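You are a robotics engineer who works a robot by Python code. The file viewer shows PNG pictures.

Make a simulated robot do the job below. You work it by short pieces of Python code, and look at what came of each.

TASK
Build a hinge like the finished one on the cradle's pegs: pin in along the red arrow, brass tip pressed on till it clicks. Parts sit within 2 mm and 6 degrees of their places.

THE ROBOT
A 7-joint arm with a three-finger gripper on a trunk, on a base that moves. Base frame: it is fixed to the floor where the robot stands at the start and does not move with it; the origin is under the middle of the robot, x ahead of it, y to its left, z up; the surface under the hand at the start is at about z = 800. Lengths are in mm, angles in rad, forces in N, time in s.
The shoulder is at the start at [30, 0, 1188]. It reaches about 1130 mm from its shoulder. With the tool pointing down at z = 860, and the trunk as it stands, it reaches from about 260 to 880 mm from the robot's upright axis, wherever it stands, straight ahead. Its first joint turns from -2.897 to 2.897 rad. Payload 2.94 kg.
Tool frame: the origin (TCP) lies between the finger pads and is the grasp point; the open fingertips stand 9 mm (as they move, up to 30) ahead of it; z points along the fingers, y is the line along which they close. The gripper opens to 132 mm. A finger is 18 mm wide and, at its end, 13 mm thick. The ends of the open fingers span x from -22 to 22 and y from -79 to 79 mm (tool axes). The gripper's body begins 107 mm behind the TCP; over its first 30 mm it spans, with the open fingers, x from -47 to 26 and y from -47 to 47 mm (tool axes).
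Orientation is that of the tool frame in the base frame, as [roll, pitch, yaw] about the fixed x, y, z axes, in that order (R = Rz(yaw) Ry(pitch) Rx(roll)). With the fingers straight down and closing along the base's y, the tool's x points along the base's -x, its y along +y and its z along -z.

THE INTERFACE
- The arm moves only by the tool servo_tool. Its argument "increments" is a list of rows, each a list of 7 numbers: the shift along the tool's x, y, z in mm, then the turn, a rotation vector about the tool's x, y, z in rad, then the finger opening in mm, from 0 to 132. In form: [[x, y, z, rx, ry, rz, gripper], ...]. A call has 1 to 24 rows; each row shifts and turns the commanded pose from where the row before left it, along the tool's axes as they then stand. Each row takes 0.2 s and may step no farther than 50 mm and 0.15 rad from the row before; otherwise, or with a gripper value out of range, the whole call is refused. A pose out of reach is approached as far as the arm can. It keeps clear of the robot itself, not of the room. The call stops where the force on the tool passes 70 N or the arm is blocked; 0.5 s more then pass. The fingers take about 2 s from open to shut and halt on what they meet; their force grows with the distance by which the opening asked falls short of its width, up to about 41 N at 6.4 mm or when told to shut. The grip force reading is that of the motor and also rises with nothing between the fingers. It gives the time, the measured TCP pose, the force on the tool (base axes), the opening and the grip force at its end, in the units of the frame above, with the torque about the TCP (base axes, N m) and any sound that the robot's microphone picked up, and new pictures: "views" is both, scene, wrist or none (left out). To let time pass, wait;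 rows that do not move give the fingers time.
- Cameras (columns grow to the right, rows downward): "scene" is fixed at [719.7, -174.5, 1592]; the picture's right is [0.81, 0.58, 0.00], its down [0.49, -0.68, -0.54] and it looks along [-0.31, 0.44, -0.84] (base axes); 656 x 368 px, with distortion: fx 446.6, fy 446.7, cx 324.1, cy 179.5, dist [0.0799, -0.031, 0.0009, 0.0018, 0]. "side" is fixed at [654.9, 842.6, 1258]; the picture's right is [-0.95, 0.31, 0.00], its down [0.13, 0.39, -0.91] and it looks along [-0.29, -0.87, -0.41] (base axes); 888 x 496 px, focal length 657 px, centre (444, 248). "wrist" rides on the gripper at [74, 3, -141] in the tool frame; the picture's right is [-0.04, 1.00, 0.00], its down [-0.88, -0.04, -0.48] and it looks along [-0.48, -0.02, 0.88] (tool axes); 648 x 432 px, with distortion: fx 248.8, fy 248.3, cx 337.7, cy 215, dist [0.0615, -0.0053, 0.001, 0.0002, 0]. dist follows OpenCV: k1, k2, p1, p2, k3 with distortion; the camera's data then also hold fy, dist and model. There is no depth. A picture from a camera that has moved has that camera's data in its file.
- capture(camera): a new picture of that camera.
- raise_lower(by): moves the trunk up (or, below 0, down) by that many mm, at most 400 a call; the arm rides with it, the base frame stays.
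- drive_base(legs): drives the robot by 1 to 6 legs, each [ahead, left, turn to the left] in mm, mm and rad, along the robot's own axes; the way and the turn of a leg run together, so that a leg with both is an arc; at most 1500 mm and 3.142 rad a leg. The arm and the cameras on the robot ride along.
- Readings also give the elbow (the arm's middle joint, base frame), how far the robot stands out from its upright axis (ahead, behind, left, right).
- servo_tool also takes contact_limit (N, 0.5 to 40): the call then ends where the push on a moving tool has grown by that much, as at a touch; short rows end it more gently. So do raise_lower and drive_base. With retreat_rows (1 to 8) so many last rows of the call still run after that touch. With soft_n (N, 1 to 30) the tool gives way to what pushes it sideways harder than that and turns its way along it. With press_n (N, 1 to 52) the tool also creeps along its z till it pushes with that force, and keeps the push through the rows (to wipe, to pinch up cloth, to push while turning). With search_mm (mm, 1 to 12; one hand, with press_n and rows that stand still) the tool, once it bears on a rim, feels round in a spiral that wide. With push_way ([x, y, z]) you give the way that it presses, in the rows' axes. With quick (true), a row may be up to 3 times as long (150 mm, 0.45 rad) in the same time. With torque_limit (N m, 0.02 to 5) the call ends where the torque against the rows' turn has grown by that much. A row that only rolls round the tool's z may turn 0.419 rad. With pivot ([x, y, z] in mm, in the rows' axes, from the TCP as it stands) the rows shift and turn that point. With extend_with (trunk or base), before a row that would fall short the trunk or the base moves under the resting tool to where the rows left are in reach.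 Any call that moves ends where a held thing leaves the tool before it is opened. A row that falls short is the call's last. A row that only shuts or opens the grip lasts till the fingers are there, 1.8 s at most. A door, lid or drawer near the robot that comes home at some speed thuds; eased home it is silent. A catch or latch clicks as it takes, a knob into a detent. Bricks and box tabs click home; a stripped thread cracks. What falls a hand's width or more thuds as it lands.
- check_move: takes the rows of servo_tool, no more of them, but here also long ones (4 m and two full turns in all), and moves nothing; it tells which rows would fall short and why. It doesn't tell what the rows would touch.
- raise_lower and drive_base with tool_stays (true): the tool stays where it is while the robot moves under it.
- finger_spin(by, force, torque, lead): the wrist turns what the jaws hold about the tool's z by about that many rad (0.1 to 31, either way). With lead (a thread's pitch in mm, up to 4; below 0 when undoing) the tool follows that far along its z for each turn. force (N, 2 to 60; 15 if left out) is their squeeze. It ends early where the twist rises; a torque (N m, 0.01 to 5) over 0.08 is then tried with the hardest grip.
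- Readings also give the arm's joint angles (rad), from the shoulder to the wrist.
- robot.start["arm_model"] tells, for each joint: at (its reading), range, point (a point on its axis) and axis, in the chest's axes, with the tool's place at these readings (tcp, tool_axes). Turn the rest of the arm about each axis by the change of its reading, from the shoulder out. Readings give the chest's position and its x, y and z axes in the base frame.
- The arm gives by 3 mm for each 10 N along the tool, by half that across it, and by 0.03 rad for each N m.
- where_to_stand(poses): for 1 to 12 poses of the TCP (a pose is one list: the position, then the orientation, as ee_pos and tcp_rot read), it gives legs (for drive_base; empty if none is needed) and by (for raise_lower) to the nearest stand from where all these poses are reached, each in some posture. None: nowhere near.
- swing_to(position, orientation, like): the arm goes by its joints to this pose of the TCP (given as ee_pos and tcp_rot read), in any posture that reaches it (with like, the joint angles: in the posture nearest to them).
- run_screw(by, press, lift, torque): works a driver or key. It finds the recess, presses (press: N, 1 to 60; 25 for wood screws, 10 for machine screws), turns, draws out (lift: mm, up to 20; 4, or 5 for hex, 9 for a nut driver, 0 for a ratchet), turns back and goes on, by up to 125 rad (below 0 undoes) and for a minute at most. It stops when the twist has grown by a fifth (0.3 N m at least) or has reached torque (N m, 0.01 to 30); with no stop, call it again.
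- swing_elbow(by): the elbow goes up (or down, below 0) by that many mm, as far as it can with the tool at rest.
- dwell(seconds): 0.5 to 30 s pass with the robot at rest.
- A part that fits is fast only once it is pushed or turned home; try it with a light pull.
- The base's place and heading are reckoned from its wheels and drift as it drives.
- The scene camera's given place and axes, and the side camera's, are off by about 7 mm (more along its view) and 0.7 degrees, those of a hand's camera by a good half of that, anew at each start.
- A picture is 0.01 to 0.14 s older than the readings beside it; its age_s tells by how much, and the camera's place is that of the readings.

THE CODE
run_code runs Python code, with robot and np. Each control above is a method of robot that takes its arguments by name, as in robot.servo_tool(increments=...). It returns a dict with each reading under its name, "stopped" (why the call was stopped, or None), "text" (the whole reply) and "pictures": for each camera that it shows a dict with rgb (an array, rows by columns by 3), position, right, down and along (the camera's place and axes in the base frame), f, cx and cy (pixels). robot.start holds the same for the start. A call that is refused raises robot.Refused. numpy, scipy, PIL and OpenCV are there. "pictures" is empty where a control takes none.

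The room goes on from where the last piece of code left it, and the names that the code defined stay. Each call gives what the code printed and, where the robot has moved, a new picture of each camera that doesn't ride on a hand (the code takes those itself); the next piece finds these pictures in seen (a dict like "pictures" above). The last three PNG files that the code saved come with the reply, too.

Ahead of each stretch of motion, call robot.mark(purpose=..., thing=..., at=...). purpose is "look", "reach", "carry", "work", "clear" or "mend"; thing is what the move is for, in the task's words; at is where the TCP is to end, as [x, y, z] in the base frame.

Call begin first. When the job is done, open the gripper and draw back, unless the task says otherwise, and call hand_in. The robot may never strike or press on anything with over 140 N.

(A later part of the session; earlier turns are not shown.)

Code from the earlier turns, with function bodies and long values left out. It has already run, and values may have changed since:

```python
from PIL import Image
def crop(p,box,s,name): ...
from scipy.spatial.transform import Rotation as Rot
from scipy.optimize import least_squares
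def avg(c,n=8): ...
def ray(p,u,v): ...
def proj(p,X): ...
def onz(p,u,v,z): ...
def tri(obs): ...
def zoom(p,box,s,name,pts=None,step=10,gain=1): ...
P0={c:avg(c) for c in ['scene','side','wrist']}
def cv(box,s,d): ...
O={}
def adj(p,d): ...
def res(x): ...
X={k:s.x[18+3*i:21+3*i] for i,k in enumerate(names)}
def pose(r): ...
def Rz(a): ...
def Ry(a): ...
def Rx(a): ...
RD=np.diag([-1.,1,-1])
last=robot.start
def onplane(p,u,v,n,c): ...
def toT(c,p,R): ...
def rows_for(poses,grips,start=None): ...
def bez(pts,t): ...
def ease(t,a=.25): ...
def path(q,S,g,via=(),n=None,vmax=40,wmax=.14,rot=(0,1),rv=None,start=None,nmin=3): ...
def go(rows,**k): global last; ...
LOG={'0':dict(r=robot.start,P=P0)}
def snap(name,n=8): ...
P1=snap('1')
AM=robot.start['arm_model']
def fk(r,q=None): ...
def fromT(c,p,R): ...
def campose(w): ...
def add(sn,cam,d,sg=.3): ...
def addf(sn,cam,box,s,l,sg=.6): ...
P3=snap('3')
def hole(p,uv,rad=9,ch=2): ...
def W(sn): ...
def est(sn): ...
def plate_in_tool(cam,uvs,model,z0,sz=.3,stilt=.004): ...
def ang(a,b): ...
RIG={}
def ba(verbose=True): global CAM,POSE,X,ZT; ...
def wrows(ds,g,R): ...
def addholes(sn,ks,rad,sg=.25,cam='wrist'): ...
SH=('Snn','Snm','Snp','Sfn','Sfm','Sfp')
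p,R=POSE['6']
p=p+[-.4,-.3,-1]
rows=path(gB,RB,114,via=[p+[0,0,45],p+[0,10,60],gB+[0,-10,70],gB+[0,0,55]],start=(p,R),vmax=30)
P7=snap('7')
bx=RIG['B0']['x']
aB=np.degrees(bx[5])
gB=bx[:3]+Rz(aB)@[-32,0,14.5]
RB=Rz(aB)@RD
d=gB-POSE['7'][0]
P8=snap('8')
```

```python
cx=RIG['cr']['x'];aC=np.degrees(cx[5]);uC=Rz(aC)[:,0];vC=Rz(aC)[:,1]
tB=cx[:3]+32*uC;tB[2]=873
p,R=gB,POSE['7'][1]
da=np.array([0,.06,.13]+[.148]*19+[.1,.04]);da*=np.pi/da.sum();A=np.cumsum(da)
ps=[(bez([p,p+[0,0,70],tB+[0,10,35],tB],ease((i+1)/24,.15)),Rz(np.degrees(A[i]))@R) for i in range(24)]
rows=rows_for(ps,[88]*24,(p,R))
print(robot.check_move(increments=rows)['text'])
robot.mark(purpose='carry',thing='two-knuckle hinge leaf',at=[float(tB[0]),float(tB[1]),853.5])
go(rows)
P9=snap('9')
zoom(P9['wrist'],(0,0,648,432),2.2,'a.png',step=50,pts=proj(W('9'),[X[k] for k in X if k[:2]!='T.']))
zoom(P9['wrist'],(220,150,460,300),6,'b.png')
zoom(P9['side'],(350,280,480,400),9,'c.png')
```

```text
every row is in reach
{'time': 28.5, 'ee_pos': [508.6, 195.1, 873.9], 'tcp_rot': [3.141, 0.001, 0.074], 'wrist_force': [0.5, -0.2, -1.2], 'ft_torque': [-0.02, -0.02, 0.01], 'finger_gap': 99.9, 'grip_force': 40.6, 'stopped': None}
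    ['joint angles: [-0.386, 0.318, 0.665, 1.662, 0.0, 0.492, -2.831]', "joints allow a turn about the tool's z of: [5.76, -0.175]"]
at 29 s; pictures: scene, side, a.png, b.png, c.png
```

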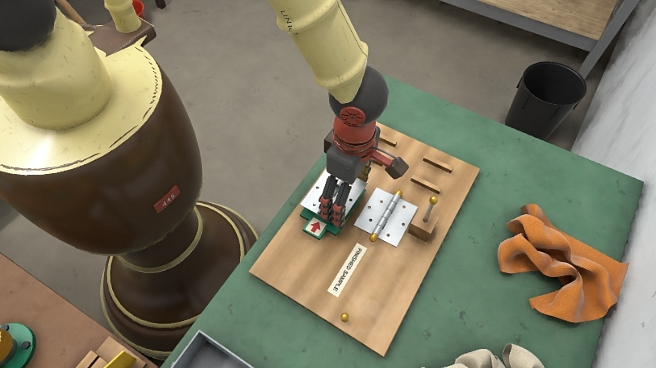

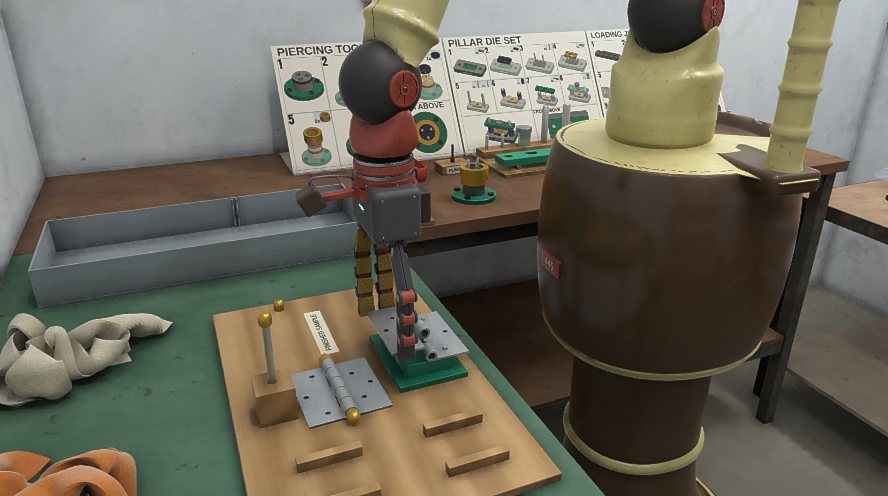

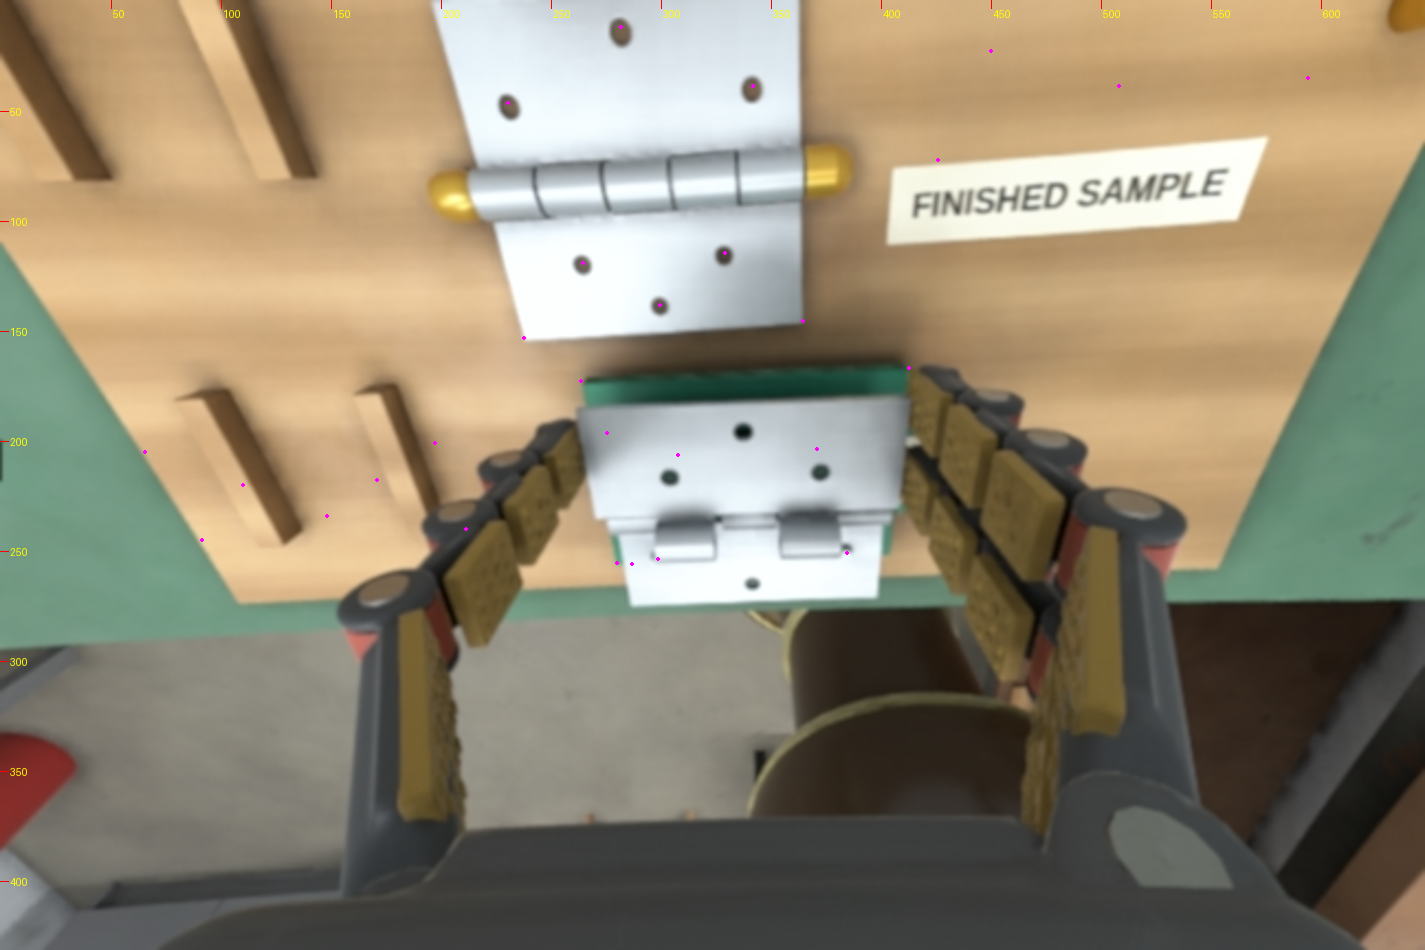

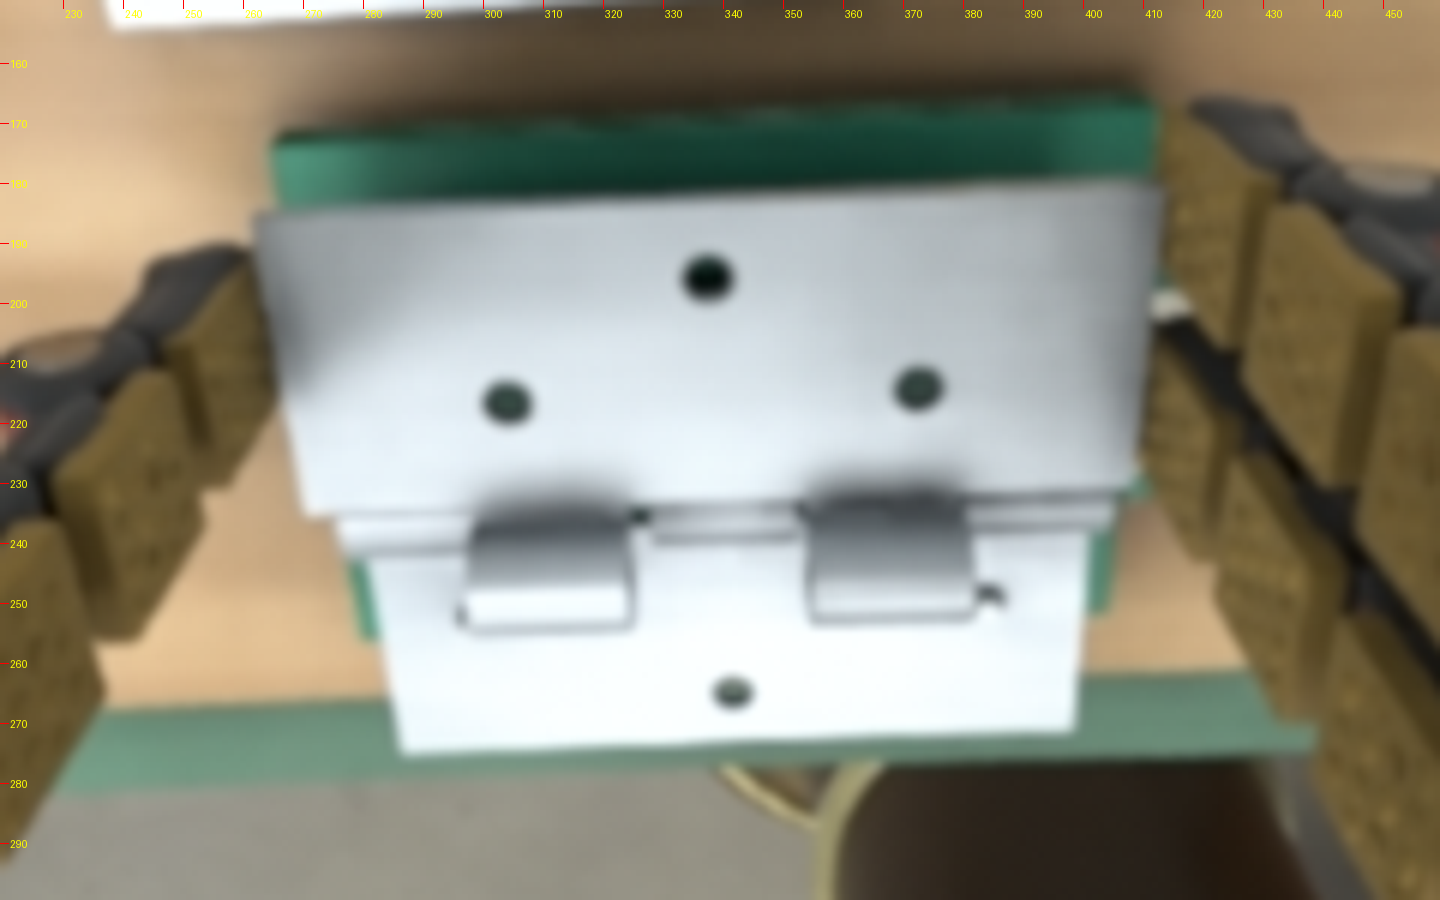

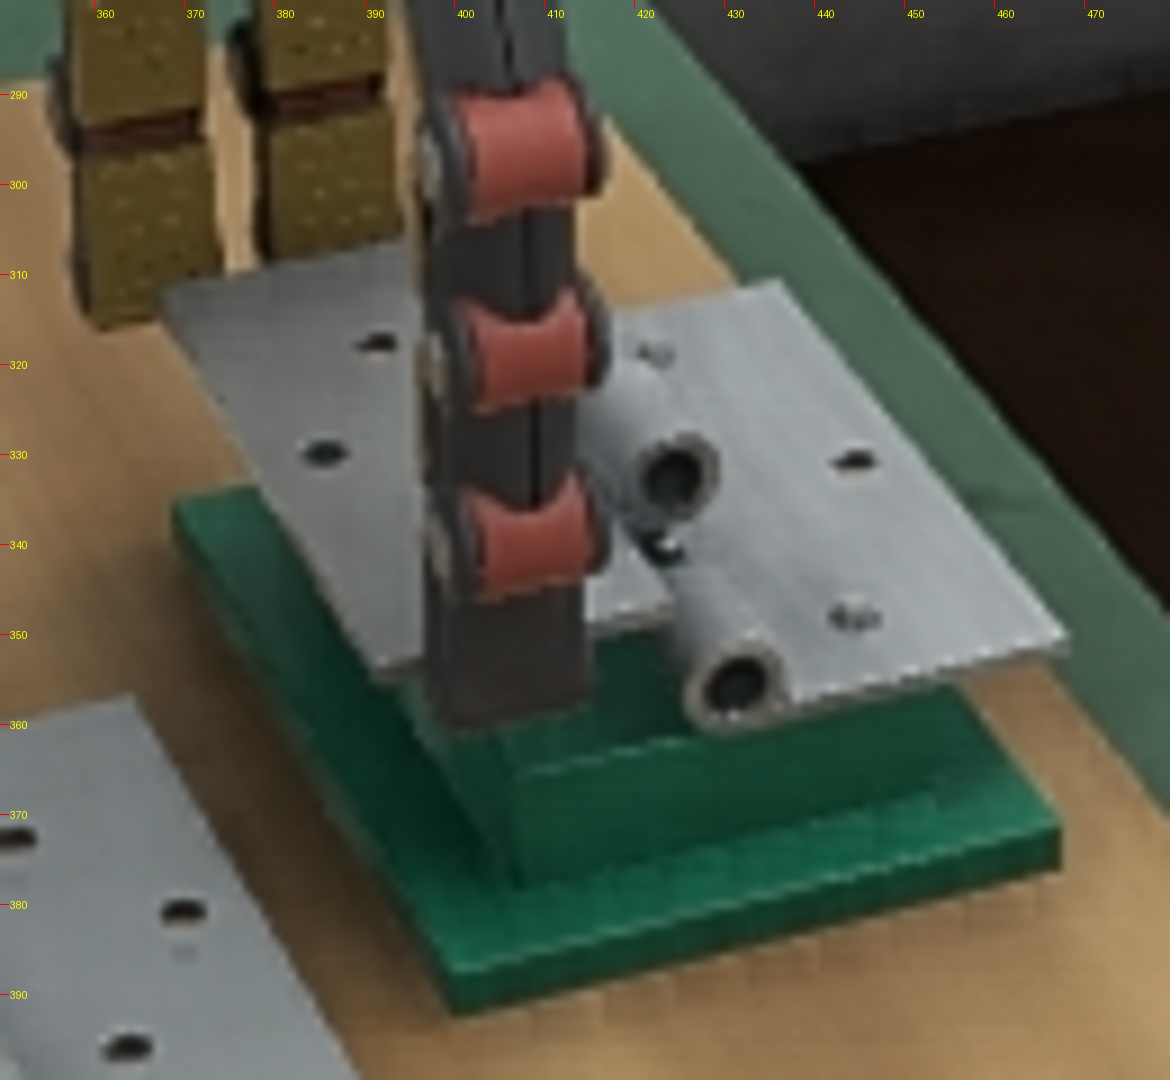

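```python
addholes('9',SH[:3],9,.2);addholes('9',SH[3:],11,.2)
RIG['TB']=dict(pts={'T.Bn':[0,-24,0],'T.Bp':[0,24,0],'T.Bm':[15,0,0]},x=[-10,0,14.5,0,0,0],tilt=.004)
for k,u in(('Bn',(304,216.5)),('Bm',(337.5,196)),('Bp',(372.5,214))):
    a=hole(P8['wrist'],u);b=hole(P9['wrist'],u);print(k,a,b-a)
    add('8','wrist',{'T.'+k:a},.2);add('8','wrist',{k:a},.5);add('9','wrist',{'T.'+k:b},.2)
addholes('8',('Sfm','Sfp'),6)
X['A1m']=cx[:3]-37*uC+[0,0,-3.3]
for sn in '78':addholes(sn,['A1m'],14,.3)
addholes('9',['A1m'],7,.25)
add('9','side',{'A1m':hole(P9['side'],(444.5,330.7),5),'T.Bm':hole(P9['side'],(385.5,329.9),5),'T.Bp':hole(P9['side'],(391.3,317.6),3.8)},.25)
add('7','scene',{'A1m':hole(P7['scene'],proj(CAM['scene'],X['A1m'])[0],3)},.25)
add('9','wrist',cv((220,150),6,dict(Dfp=(272,143),Dfn=(1155,101),A1op=(400,755),A1on=(1076,732))),.6)
add('9','side',cv((350,280),9,dict(A1op=(1071,635),A1on=(777,279))),.5)
add('7','wrist',cv((0,130),5,dict(A1op=(603,70))),.6)
ba()
p,R=POSE['9'];cx=RIG['cr']['x'];aC=np.degrees(cx[5]);RCr=Rz(aC)
for a,b in(('T.Bp','Gfn'),('T.Bn','Gfp')):print(RCr.T@(p+R@X[a]-X[b]))
for k in('A1m','A1op','A1on'):print(k,RCr.T@(X[k]-cx[:3]))
print(p,Rot.from_matrix(R@RD.T).as_euler('xyz',degrees=True))
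```

```text
Snn [-0.31   1.159] Snm [-0.008  0.943] Snp [0.049 1.169] 
Sfn [-0.506  1.864] Sfm [0.006 2.515] Sfp [0.483 2.149] 
Bn [304.179 216.62 ] [-0.049  0.15 ]
Bm [337.537 195.838] [-0.015  0.101]
Bp [372.672 214.252] [-0.011  0.097]
Sfm [ 0.739 -0.273] Sfp [ 0.532 -0.028] 
A1m [ 0.383 -0.444] 
A1m [1.655 0.   ] 
A1m [-0.086  1.44 ] 
cost 81.04815974865802 562
[[ 2.924 -4.125  5.432 -0.073 -0.262  0.421]
 [ 2.073  0.971  2.04  -0.     0.073  0.014]
 [-1.344 -0.69   1.749  0.077  0.387 -0.23 ]
 [ 0.883  0.293 -1.586  0.108 -0.054 -0.061]
 [ 0.385  0.445 -0.188 -0.029  0.074  0.092]
 [-0.232  0.378 -1.608 -0.074 -0.045 -0.036]
 [-0.116 -0.186 -0.927 -0.052 -0.    -0.019]
 [-1.342  1.276 -0.673  0.008  0.005  0.005]
 [ 0.106 -0.226 -0.926 -0.097  0.081 -0.063]
 [-0.572  0.821  0.622 -0.075  0.005 -0.041]
 [-0.633  0.071 -0.79  -0.055 -0.012 -0.071]
 [ 1.23   0.227 -0.767  0.05  -0.066 -0.121]] ['0', '1', '2', '3', '4', '6', '7', '8', '9'] {'0': np.float64(6.13702336187831), '1': np.float64(14.23150531016118)}
cr [477.587 192.341 842.243   0.004   0.003   4.461]
sa [578.795 229.846 813.373  -0.008   0.014   5.824]
A0 [642.482  98.836 813.435   0.009  -0.025  11.659]
B0 [494.591 359.195 825.148  -0.008   0.003   4.458]
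TA [10.829 -0.027 18.174 -0.049 -0.012  0.202]
TB [-10.213  -0.124  14.973   0.02   -0.025   0.003]
('0', 'side', 'Scfn', array([-1.157,  0.053]), 0.5)
[ 0.024  0.658 15.904]
[ 0.313  0.657 15.927]
A1m [-37.382   0.369  -3.047]
A1op [-46.71   50.693  -3.042]
A1on [-46.772 -50.241  -3.05 ]
[509.83  195.327 873.133] [  -0.011    0.013 -175.881]
at 29 s; pictures: none, as the robot has not moved
```

```python
uC,vC=RCr[:,0],RCr[:,1];Z=np.array([0,0,1.])
rows=wrows([-.05*uC-.3*vC-1.2*Z,-.05*uC-.2*vC-1.5*Z]+[-1.5*Z]*12,88,R)
rows[0][5]=rows[1][5]=-.003
go(rows,contact_limit=6)
P10=snap('10')
zoom(P10['wrist'],(220,150,460,300),6,'b.png')
zoom(P10['side'],(350,280,480,400),9,'c.png');print(est('10')[0])
```

```text
{'time': 31.6, 'ee_pos': [508.9, 196.3, 853.1], 'tcp_rot': [3.138, -0.005, 0.082], 'wrist_force': [1.1, -0.3, 2.6], 'ft_torque': [-0.2, 0.07, 0.01], 'finger_gap': 99.9, 'grip_force': 41.2, 'stopped': None}
    ['joint angles: [-0.386, 0.351, 0.681, 1.646, -0.007, 0.457, -2.831]', "joints allow a turn about the tool's z of: [5.76, -0.175]"]
[509.453 195.662 853.039]
at 32 s; pictures: scene, side, b.png, c.png
```

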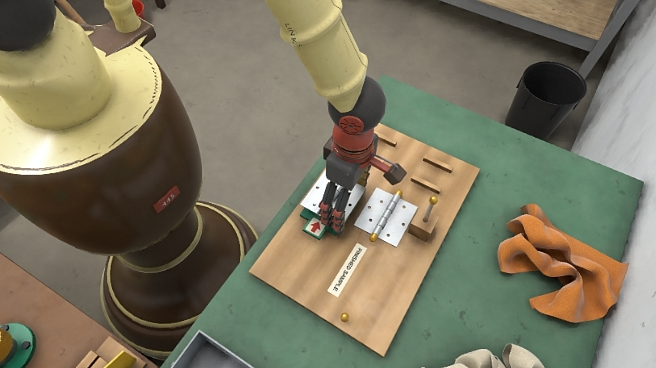

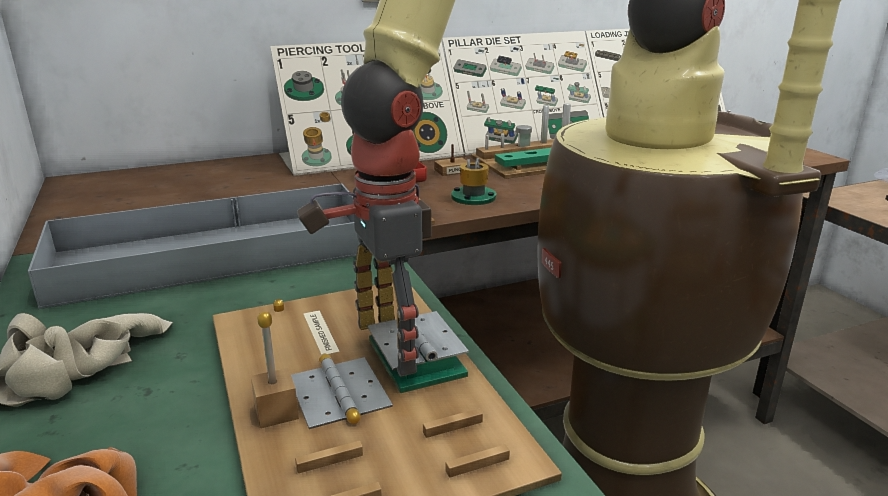

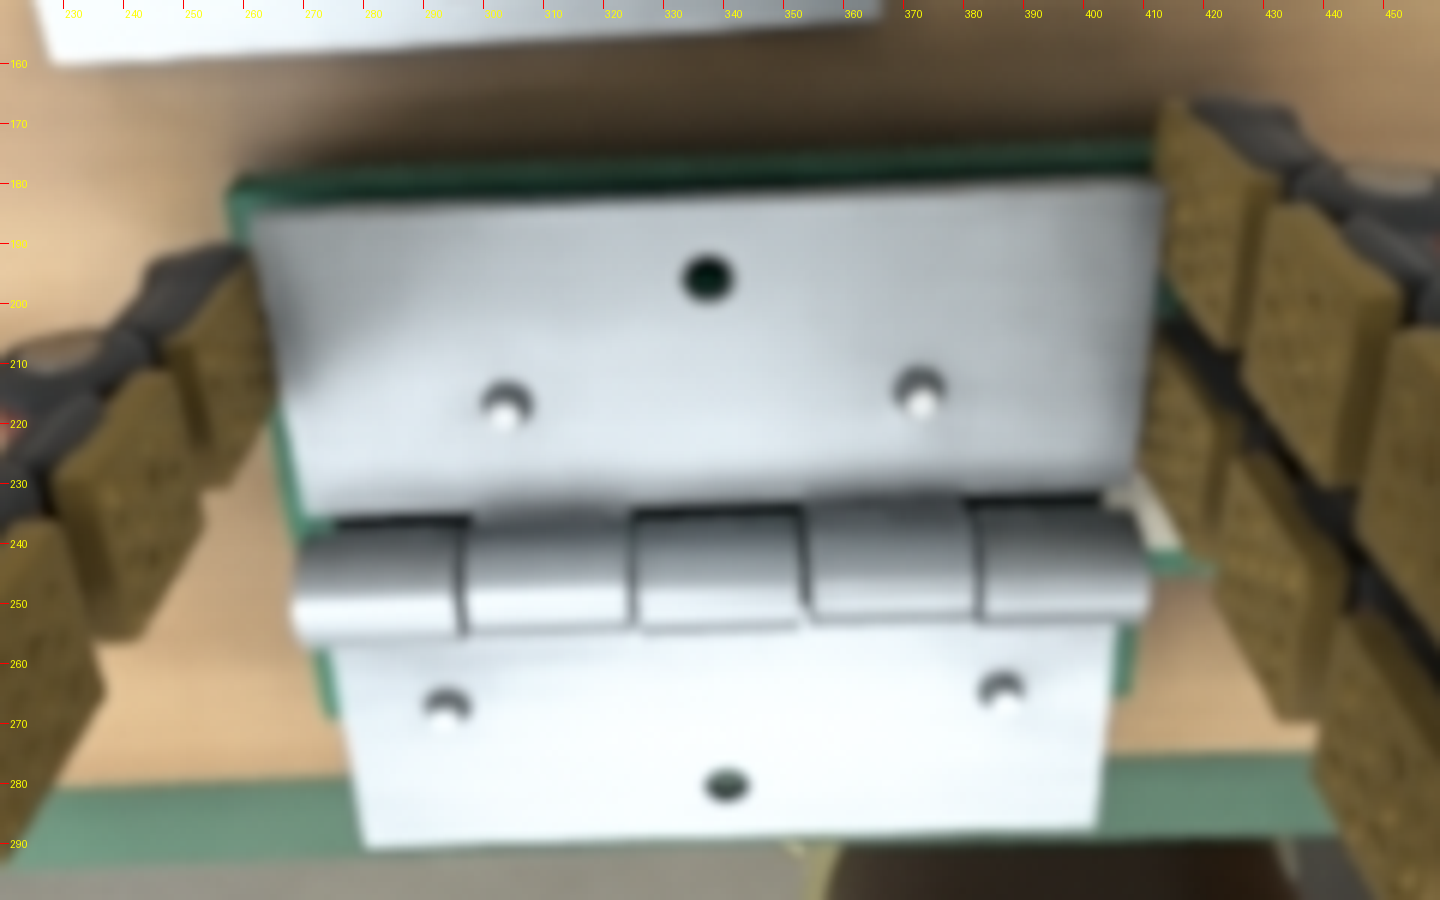

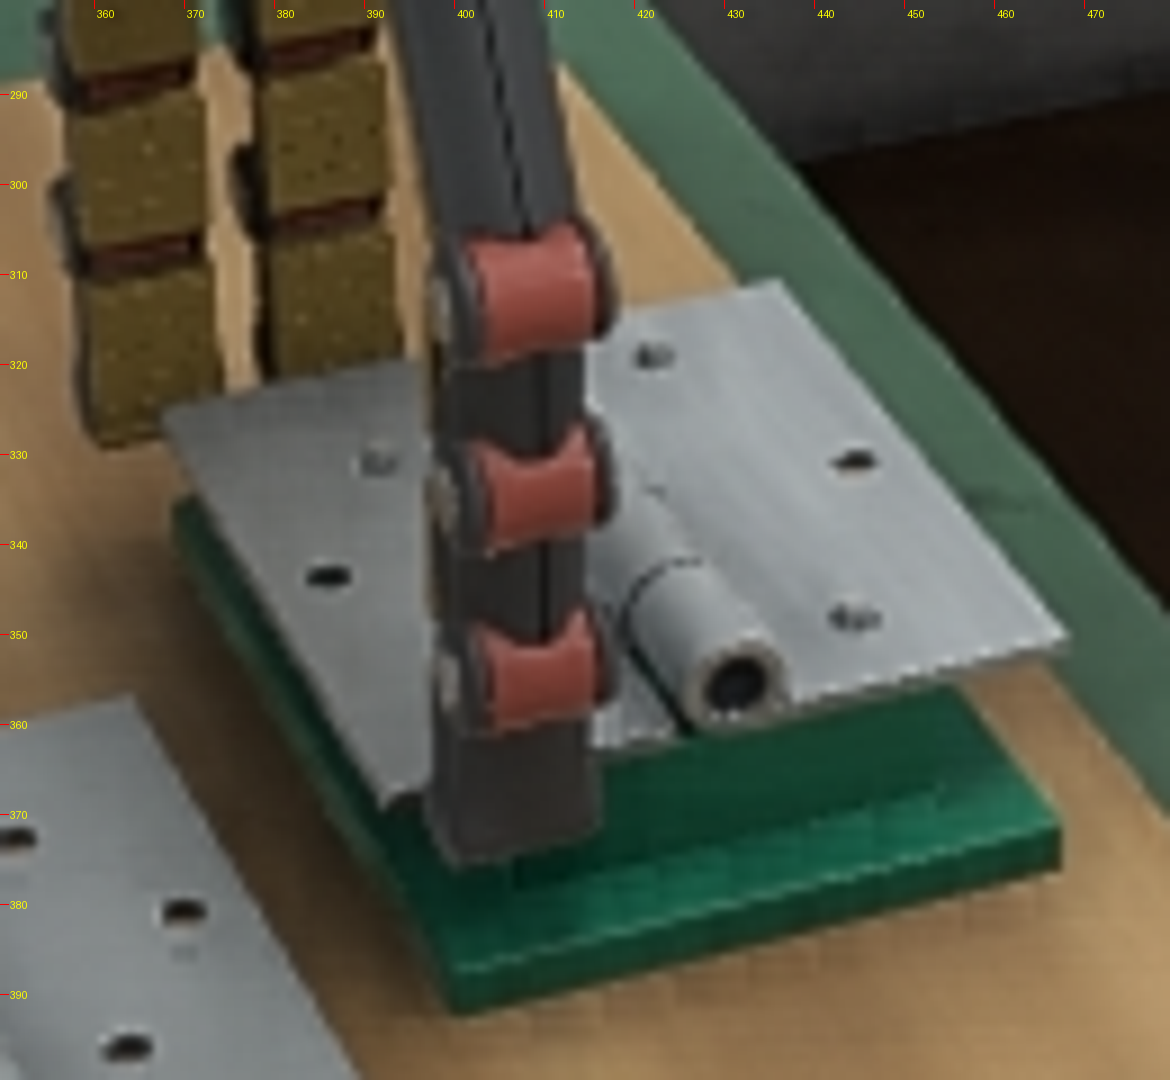

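```python
addholes('10',SH[:3],10,.2);addholes('10',('Sfn','Sfp'),12,.2);addholes('10',['A1m'],7,.25)
add('10','wrist',{'T.Bm':hole(P10['wrist'],(337.5,196)),'B1m':hole(P10['wrist'],(337.5,196))},.2)
u=hole(P10['side'],(386,343.5),5);add('10','side',{'T.Bm':u,'B1m':u},.25)
add('10','wrist',cv((220,150),6,dict(Gfp=(505,418),Gfn=(921,403),Gnp=(443,719),Gnn=(1006,702),A1op=(364,850),A1on=(1099,828))),.6)
ba()
def circ(c,ax,r,n=24):
    ax=np.array(ax,float);ax/=np.linalg.norm(ax);a=np.cross(ax,[.3,.5,.81]);a/=np.linalg.norm(a);b=np.cross(ax,a)
    t=np.linspace(0,2*np.pi,n,endpoint=False)[:,None];return np.array(c)+r*(np.cos(t)*a+np.sin(t)*b)
def ball(cam,c,r,n=24): return circ(c,np.array(c)-cam['position'],r,n)
def sides(cam,a,b,r,n=8):
    a=np.array(a,float);b=np.array(b,float);s=np.cross(b-a,a-cam['position']);s/=np.linalg.norm(s)
    t=np.linspace(0,1,n)[:,None];L=a+(b-a)*t;return np.r_[L+r*s,L-r*s]
hd,e=tri([(CAM['scene'],*O['scene']['head']),(CAM['side'],*O['side']['head']),(W('0'),*O['wrist']['head'])]);print('head',hd,e)
hb,e=tri([(CAM['scene'],320+949/9-.5,185+316/9-.5),(CAM['side'],230+340/8-.5,290+733/8-.5),(W('0'),210+691/6-.5,115+860/6-.5)]);print('block hole',hb,e)
tp,e=tri([(CAM['scene'],*O['scene']['tip']),(CAM['side'],*O['side']['tip']),(W('1'),215+158/6-.5,120+240/6-.5)]);print('tip',tp,e)
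def sheet(items,name):
    ims=[]
    for p,box,s,pts in items:zoom(p,box,s,'/tmp/t.png',pts=pts);ims.append(Image.open('/tmp/t.png').copy())
    im=Image.new('RGB',(sum(i.width for i in ims),max(i.height for i in ims)));x=0
    for i in ims:im.paste(i,(x,0));x+=i.width
    im.save(name)
def pinpts(c): return proj(c,np.r_[ball(c,hd,7),circ(hd-7*Z,Z,7),sides(c,hd-8*Z,hb,4),circ(hb,Z,4.5,12)])
sheet([(P10['side'],(245,305,290,395),9,pinpts(CAM['side'])),(P10['scene'],(412,188,447,230),12,pinpts(CAM['scene'])),(P1['wrist'],(555,265,648,365),6,pinpts(W('1')))],'a.png')
tb=np.r_[tp[:2],810.6]
def tippts(c): return proj(c,np.r_[ball(c,tp,7),circ(tb,Z,7)])
sheet([(P10['side'],(265,292,292,318),16,tippts(CAM['side'])),(P10['scene'],(334,306,356,328),16,tippts(CAM['scene'])),(P1['wrist'],(225,142,258,175),11,tippts(W('1'))),(P3['wrist'],(198,154,240,196),9,tippts(W('3')))],'b.png')
zoom(P9['wrist'],(185,55,395,110),7,'c.png')
```

```text
Snn [-1.148  0.101] Snm [-0.907  0.018] Snp [-0.838  0.069] 
Sfn [-1.456  0.728] Sfp [-0.663  0.675] 
A1m [-0.728 -0.493] 
cost 86.50431051287408 606
[[ 3.077 -4.117  5.372 -0.074 -0.251  0.419]
 [ 2.112  1.129  1.841 -0.004  0.085  0.019]
 [-1.412 -0.608  1.719  0.091  0.413 -0.225]
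 [ 0.93   0.36  -1.635  0.119 -0.061 -0.058]
 [ 0.392  0.473 -0.294 -0.031  0.071  0.095]
 [ 0.752 -1.304  0.617  0.079  0.039 -0.034]
 [-0.24   0.39  -1.734 -0.076 -0.044 -0.033]
 [-0.127 -0.181 -1.051 -0.052  0.001 -0.017]
 [-1.363  1.331 -0.741  0.008  0.008  0.005]
 [ 0.08  -0.168 -0.998 -0.097  0.085 -0.064]
 [-0.6    0.885  0.521 -0.069  0.008 -0.039]
 [-0.664  0.133 -0.883 -0.049 -0.009 -0.07 ]
 [ 1.191  0.3   -0.967  0.059 -0.064 -0.11 ]] ['0', '1', '10', '2', '3', '4', '6', '7', '8', '9'] {'0': np.float64(6.145504462217689), '1': np.float64(14.23265391076463)}
cr [477.572 192.452 842.129   0.006   0.002   4.468]
sa [578.778 229.921 813.198  -0.009   0.02    5.82 ]
A0 [642.478  98.887 813.268   0.007  -0.025  11.661]
B0 [494.572 359.295 825.012  -0.01    0.005   4.455]
TA [10.819  0.009 18.214 -0.047 -0.014  0.203]
TB [-10.177  -0.085  14.908   0.029  -0.012   0.011]
('0', 'side', 'Scfn', array([-1.157,  0.053]), 0.5)
head [648.875 246.187 926.737] [0.2, 0.5, 0.6]
block hole [649.193 245.85  850.143] [0.3, 0.2, 0.1]
tip [625.014  18.381 818.317] [0.3, 0.3, 0.3]
at 32 s; pictures: t.png, b.png, c.png
```

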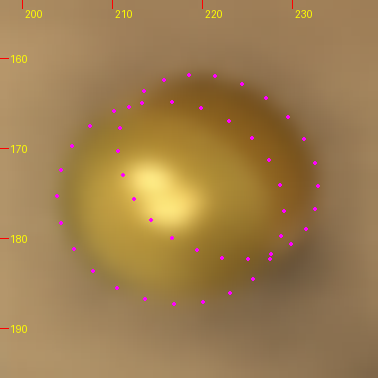

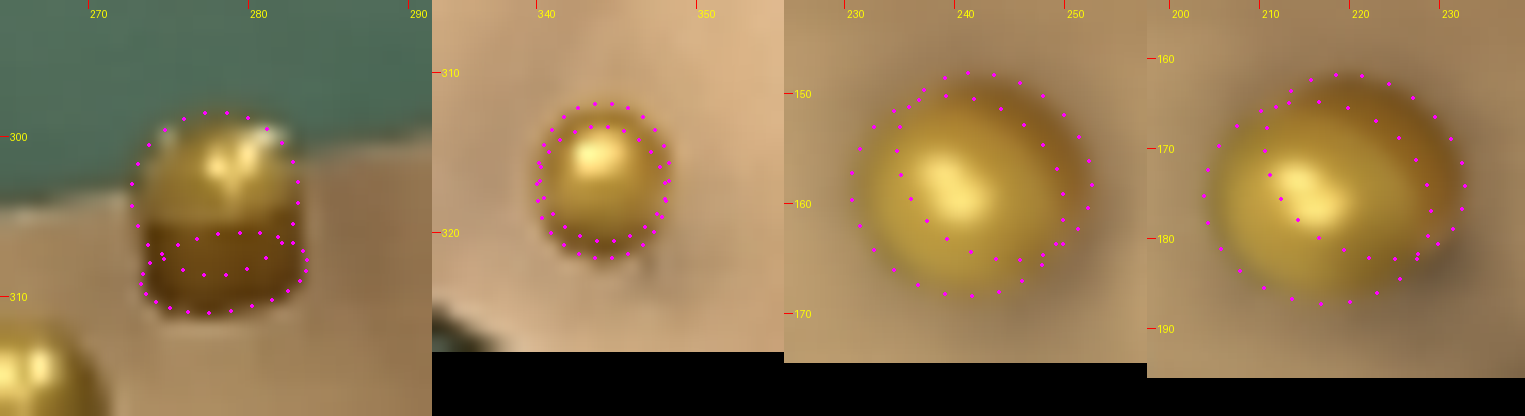

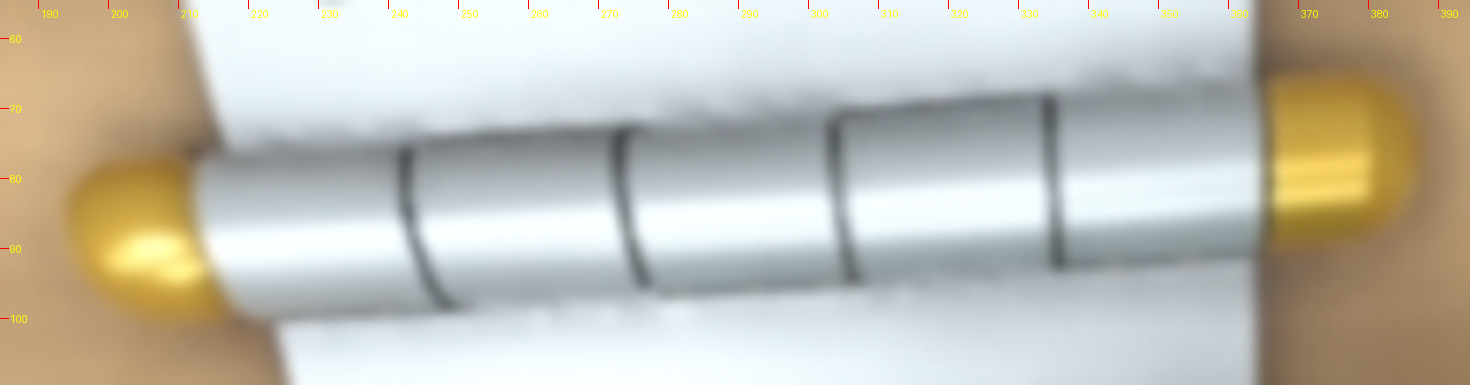

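```python
def sheet(items,name):
    ims=[]
    for p,box,s,pts in items:zoom(p,box,s,'/tmp/t.bmp',pts=pts);ims.append(Image.open('/tmp/t.bmp').copy())
    im=Image.new('RGB',(sum(i.width for i in ims),max(i.height for i in ims)));x=0
    for i in ims:im.paste(i,(x,0));x+=i.width
    im.save(name)
sheet([(P10['side'],(245,305,290,395),9,pinpts(CAM['side'])),(P0['scene'],(412,188,447,230),12,pinpts(CAM['scene'])),(P1['wrist'],(555,265,648,365),6,pinpts(W('1')))],'a.png')
def RT(az,el,camup=True):
    # tool z at azimuth az, el degrees below level
    a,e=np.radians([az,el]);z=np.array([np.cos(a)*np.cos(e),np.sin(a)*np.cos(e),-np.sin(e)]);x=np.array([np.cos(a)*np.sin(e),np.sin(a)*np.sin(e),np.cos(e)])
    if not camup:x=-x
    return np.stack([x,np.cross(z,x),z],1)
lim=np.array(AM['range'])
def ik(p,R,q0):
    def f(q):
        a,S=fk(last,q);return np.r_[a-p,300*Rot.from_matrix(S@R.T).as_rotvec(),(q-q0)*1.]
    s=least_squares(f,np.clip(q0,lim[:,0]+1e-3,lim[:,1]-1e-3),bounds=lim.T);return s.x,np.linalg.norm(s.fun[:6])
def trace(rows,start,q=None,show=4):
    p,R=start;q=np.array(last['joint angles']) if q is None else q
    for i,r in enumerate(rows):
        p=p+R@r[:3];R=R@Rot.from_rotvec(r[3:6]).as_matrix();q2,e=ik(p,R,q)
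        if i%show==show-1 or i==len(rows)-1 or e>1:print(i,p.round(),q2.round(2),round(e,1),np.abs(q2-q).max().round(2))
        q=q2
    return (p,R),q
for az in (0,-30,-50):
    Rg=RT(az,0);g=np.r_[649,246,893]-Rg[:,2]*50
    rows=path(g,Rg,40,via=[POSE['10'][0]+[0,0,120]],start=POSE['10']);print(az,len(rows))
    e,q=trace(rows,POSE['10'],show=5)
    print(robot.check_move(increments=rows)['text'])
    rows=path(cx[:3]-150*vC+[0,0,20],RT(aC-90,90),40,via=[g+[0,0,120]],start=e);trace(rows,e,q,show=5)
```

```text
0 15
4 [517. 199. 905.] [-0.49 -0.26  1.35  1.47 -0.82  0.26 -1.96] 0.0 0.36
9 [556. 222. 922.] [-0.66 -0.28  1.66  1.38 -2.33  0.85 -0.32] 0.0 0.19
14 [599. 246. 893.] [-0.69  0.27  1.66  0.99 -2.44  1.4  -0.15] 0.0 0.03
every row is in reach
4 [596. 240. 925.] [-0.75  0.06  1.57  1.15 -2.11  1.14 -0.15] 0.0 0.11
9 [572. 195. 945.] [-0.66 -0.1   1.29  1.38 -1.46  0.73 -0.36] 0.0 0.14
14 [523. 105. 905.] [-0.34  0.04  0.93  1.65 -0.6   0.42 -0.97] 0.0 0.21
19 [489.  43. 862.] [-0.09  0.17  0.85  1.69 -0.    0.43 -1.55] 0.0 0.02
-30 16
4 [516. 200. 901.] [-0.54 -0.08  1.16  1.52 -0.85  0.39 -1.79] 0.0 0.35
9 [552. 229. 925.] [-0.81 -0.17  1.66  1.09 -1.58  0.95 -0.78] 0.0 0.15
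14 [604. 269. 895.] [-0.87  0.52  1.53  0.58 -1.72  1.47 -0.5 ] 0.0 0.09
15 [606. 271. 893.] [-0.87  0.55  1.51  0.57 -1.73  1.49 -0.5 ] 0.0 0.03
every row is in reach
4 [601. 262. 931.] [-0.85  0.28  1.52  0.68 -1.43  1.3  -0.56] 0.0 0.1
9 [567. 196. 942.] [-0.65 -0.1   1.5   0.93 -0.88  0.96 -0.75] 0.0 0.11
14 [506.  75. 883.] [-0.22 -0.25  1.49  1.2  -0.18  0.67 -1.34] 0.0 0.15
17 [489.  43. 862.] [-0.09 -0.23  1.5   1.21 -0.    0.66 -1.55] 0.0 0.02
-50 17
4 [515. 200. 898.] [-0.55  0.04  1.02  1.56 -0.79  0.45 -1.8 ] 0.0 0.34
9 [551. 229. 925.] [-0.82  0.09  1.34  1.16 -1.32  1.04 -0.88] 0.0 0.13
14 [609. 278. 899.] [-0.87  0.79  1.12  0.63 -1.42  1.61 -0.62] 0.0 0.12
16 [617. 284. 893.] [-0.87  0.9   1.06  0.56 -1.43  1.67 -0.62] 0.0 0.03
every row is in reach
4 [609. 269. 936.] [-0.83  0.55  1.14  0.7  -1.14  1.44 -0.63] 0.0 0.11
9 [560. 177. 933.] [-0.57  0.03  1.28  1.04 -0.66  0.96 -0.81] 0.0 0.11
14 [492.  48. 865.] [-0.11 -0.15  1.36  1.32 -0.03  0.61 -1.52] 0.0 0.11
15 [489.  43. 862.] [-0.09 -0.15  1.36  1.32 -0.    0.6  -1.55] 0.0 0.04
at 32 s; pictures: scene, side, a.png
```

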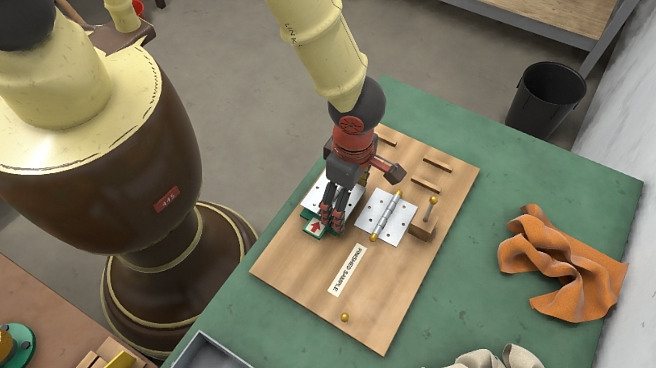

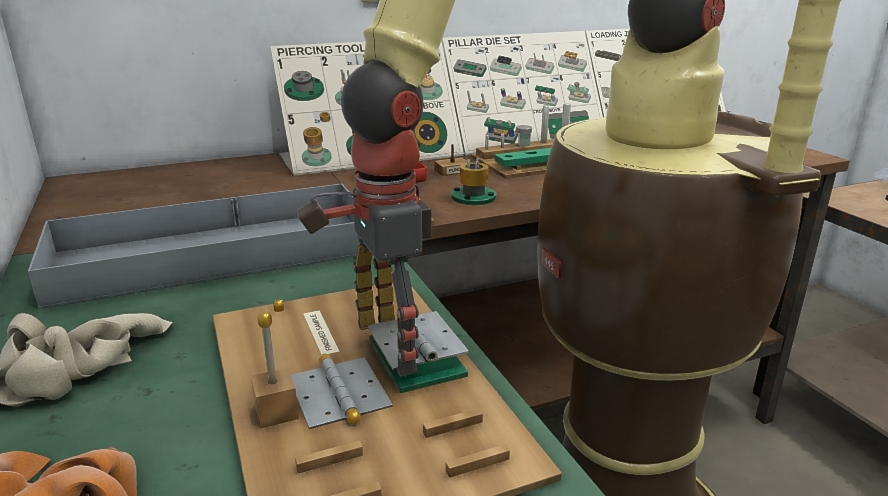

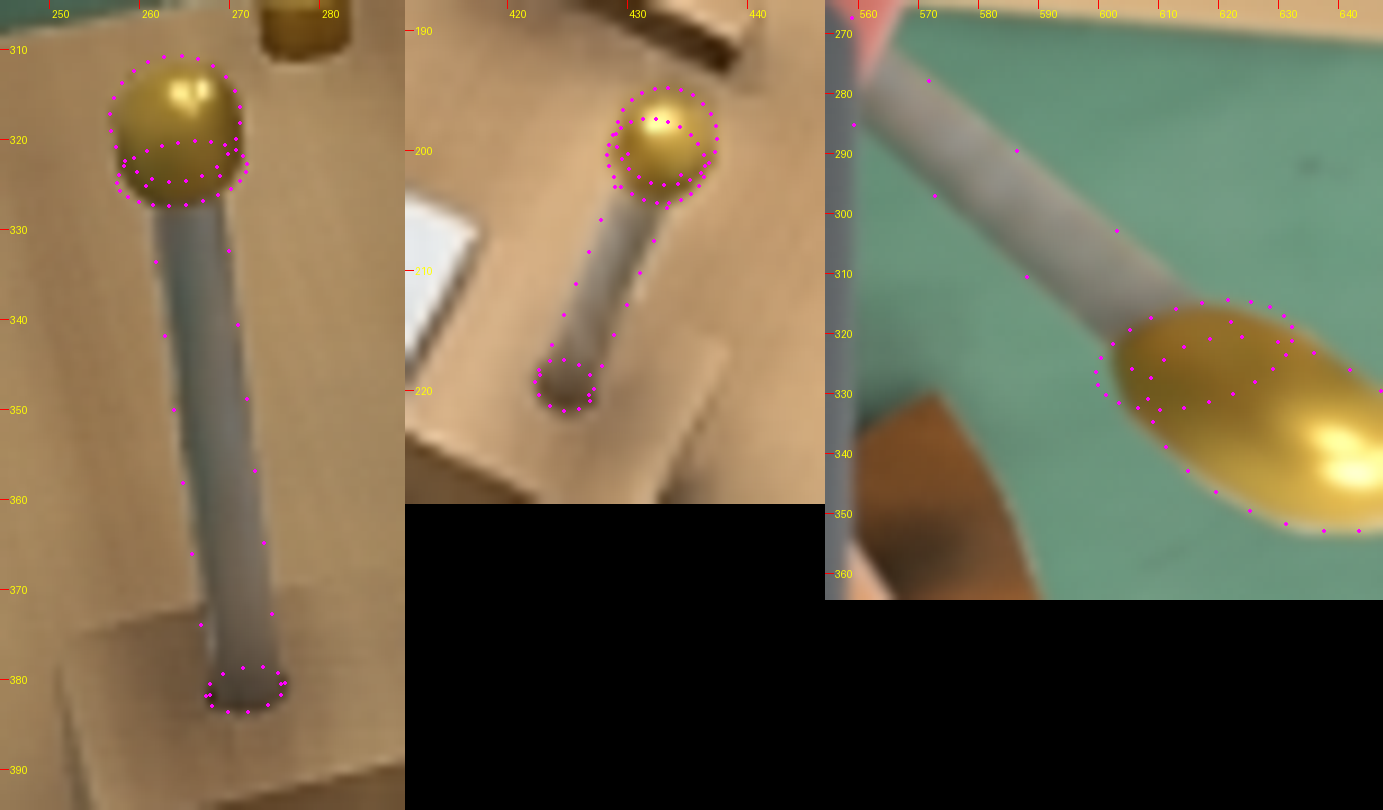

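```python
def ztip(g): return 9+np.sqrt(67.4**2-((g-34.2)/2)**2)-np.sqrt(67.4**2-48.9**2)
def boxes(g):
    h=g/2;t=ztip(g)
    return [([-22,h,t-26],[22,h+13,t]),([-9,-h-13,t-26],[9,-h,t]),([-25,h,-107],[25,max(h+24,40),t-26]),([-12,-max(h+24,40),-107],[12,-h,t-26]),([-47,-47,-165],[26,47,-107]),([20,-22,-185],[105,25,-125]),([-42,-42,-230],[42,42,-165]),([-50,-52,-318],[50,52,-218])]
def clearance(p,R,g,pts):
    q=(pts-p)@R;return min(np.linalg.norm(np.maximum(0,np.maximum(np.array(a)-q,q-np.array(b))),axis=1).min() for a,b in boxes(g))
cx=RIG['cr']['x'];aC=np.degrees(cx[5]);RCr=Rz(aC);uC,vC=RCr[:,0],RCr[:,1];oC=np.r_[cx[:2],0]
def grid(o,R,us,vs,z): return np.array([np.r_[o[:2],0]+R@[u,v,z] for u in us for v in vs])
L=np.linspace
OBST={'hinge':np.r_[grid(oC,RCr,L(-46,46,24),L(-50,50,26),842),grid(oC,RCr,[-5,0,5],L(-50,50,26),850)],
 'pin':np.array([[649,246,z] for z in L(850,932,30)]),'block':grid([649,246],RCr,L(-20,20,9),L(-20,20,9),850.5),
 'rails':grid([475,357.5],RCr,L(-32,32,12),[-35,-25,25,35],822.5),'base':np.r_[grid(oC,RCr,L(-42,42,15),L(-60,60,25),817.5),grid(oC,RCr,L(-18,18,8),L(-88,-60,8),817.5)],
 'board':grid([555,214],RCr,L(-138,138,40),L(-217,217,60),810.7)}
def sweep(rows,start,keys):
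    p,R=start
    for i,r in enumerate(rows):
        p=p+R@r[:3];R=R@Rot.from_rotvec(r[3:6]).as_matrix()
        print(i,p.round(1),r[6],{k:round(clearance(p,R,r[6],OBST[k]),1).item() for k in keys})
Rg=RT(-40,15);gP=np.r_[649,246,893]-17*Rg[:,2]
p,R=POSE['10'];p=p-[0,0,1]
rows=path(gP,Rg,44,via=[p+[0,0,70],gP-110*Rg[:,2]+[0,0,10],gP-55*Rg[:,2]],start=(p,R),rot=(.06,.92))
for r in rows[:5]:r[6]=114
sweep(rows,(p,R),['hinge','pin','block']);trace(rows,(p,R));print(robot.check_move(increments=rows)['text'])
```

```text
0 [509.7 195.1 855.3] 114 {'hinge': 6.9, 'pin': 64.4, 'block': 112.0}
1 [510.  196.  862.6] 114 {'hinge': 7.1, 'pin': 69.7, 'block': 112.7}
2 [511.4 199.7 873.7] 114 {'hinge': 10.1, 'pin': 81.9, 'block': 110.5}
3 [515.  208.4 886.9] 114 {'hinge': 22.5, 'pin': 102.9, 'block': 103.6}
4 [521.3 222.3 899.5] 114 {'hinge': 36.2, 'pin': 115.9, 'block': 95.9}
5 [529.6 237.9 908.7] 44.0 {'hinge': 33.6, 'pin': 98.2, 'block': 80.6}
6 [539.4 253.  914.9] 44.0 {'hinge': 40.0, 'pin': 84.9, 'block': 72.8}
7 [550.3 266.1 918.2] 44.0 {'hinge': 47.5, 'pin': 72.4, 'block': 67.5}
8 [562.  276.  919.1] 44.0 {'hinge': 55.0, 'pin': 61.0, 'block': 63.3}
9 [574.3 281.9 917.9] 44.0 {'hinge': 63.4, 'pin': 50.5, 'block': 56.2}
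10 [586.9 283.6 915.2] 44.0 {'hinge': 65.0, 'pin': 40.3, 'block': 48.8}
11 [599.6 281.  911.2] 44.0 {'hinge': 66.8, 'pin': 30.6, 'block': 40.7}
12 [612.4 274.8 906.5] 44.0 {'hinge': 65.6, 'pin': 23.3, 'block': 29.6}
13 [622.9 267.5 902.4] 44.0 {'hinge': 62.6, 'pin': 22.0, 'block': 23.2}
14 [630.4 261.6 899.6] 44.0 {'hinge': 62.4, 'pin': 22.0, 'block': 20.1}
15 [634.9 257.8 897.9] 44.0 {'hinge': 62.3, 'pin': 22.0, 'block': 18.5}
16 [636.4 256.6 897.4] 44.0 {'hinge': 61.8, 'pin': 22.0, 'block': 17.9}
3 [515. 208. 887.] [-0.46  0.25  0.72  1.66 -0.25  0.42 -2.47] 0.0 0.27
7 [550. 266. 918.] [-0.73  0.06  1.14  1.33 -1.08  0.66 -1.27] 0.0 0.22
11 [600. 281. 911.] [-0.84  0.34  1.23  0.98 -1.38  1.12 -0.74] 0.0 0.12
15 [635. 258. 898.] [-0.81  0.56  1.21  0.81 -1.48  1.32 -0.59] 0.0 0.01
16 [636. 257. 897.] [-0.81  0.56  1.2   0.81 -1.48  1.32 -0.59] 0.0 0.0
every row is in reach
at 32 s; pictures: scene, side
```

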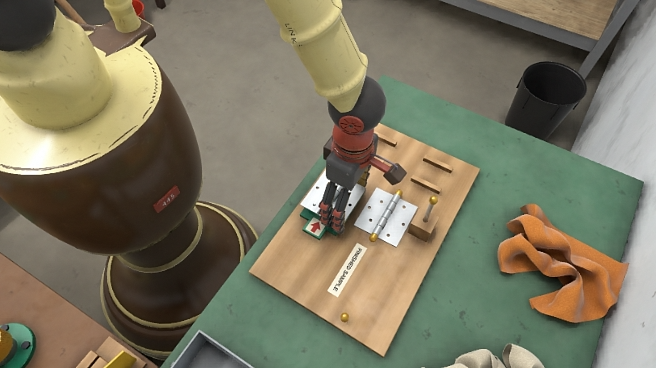

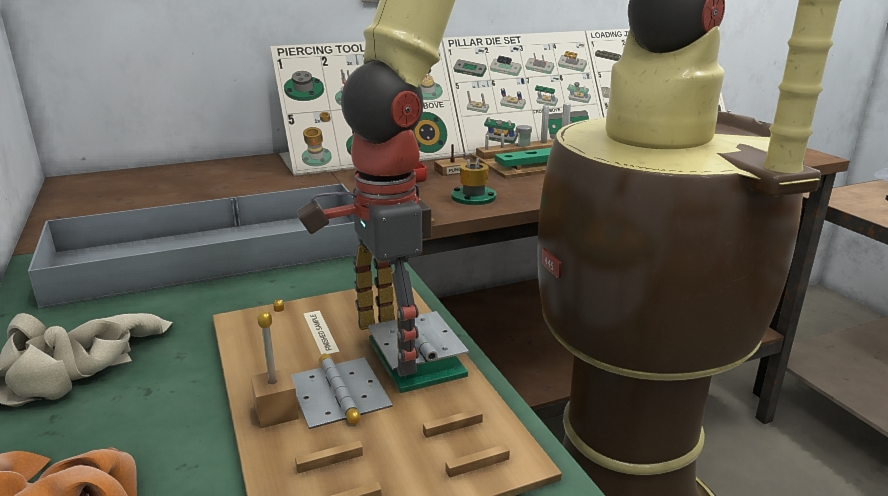

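```python
robot.mark(purpose='clear',thing='two-knuckle hinge leaf',at=[509.6,195.,854.])
go([[0,0,0,0,0,0,114]])
robot.mark(purpose='reach',thing='pin',at=[float(v) for v in gP])
for r in rows[5:]:r[6]=36
go(rows)
P11=snap('11')
zoom(P11['wrist'],(0,0,648,432),2.2,'a.png',step=50,pts=np.r_[proj(W('11'),[X[k] for k in SH]),pinpts(W('11'))])
zoom(P11['side'],(230,280,400,440),7,'b.png')
zoom(P11['scene'],(280,110,460,250),7,'c.png')
print(est('11')[0],gP,Rot.from_matrix(est('11')[1]@Rg.T).as_rotvec(degrees=True))
```

```text
{'time': 32.8, 'ee_pos': [509.6, 195.3, 856.1], 'tcp_rot': [3.137, -0.003, 0.082], 'wrist_force': [0.4, -0.5, 0.1], 'ft_torque': [-0.01, 0.0, -0.03], 'finger_gap': 113.7, 'grip_force': 0.1, 'stopped': None}
    ['mean force: [-0.42, -0.27, 0.06]', 'joint angles: [-0.387, 0.351, 0.679, 1.646, -0.009, 0.461, -2.827]', "joints allow a turn about the tool's z of: [5.76, -0.175]"]
{'time': 36.6, 'ee_pos': [635.2, 256.4, 897.8], 'tcp_rot': [-3.137, -1.303, -0.697], 'wrist_force': [0.3, -0.1, -0.2], 'ft_torque': [0.02, 0.03, 0.02], 'finger_gap': 35.6, 'grip_force': 0.0, 'stopped': None}
    ['joint angles: [-0.805, 0.553, 1.155, 0.897, -1.496, 1.306, -0.55]', "joints allow a turn about the tool's z of: [3.665, -2.618]"]
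[635.708 256.296 896.447] [636.421 256.555 897.4  ] [0.213 0.081 0.3  ]
at 37 s; pictures: scene, side, a.png, b.png, c.png
```

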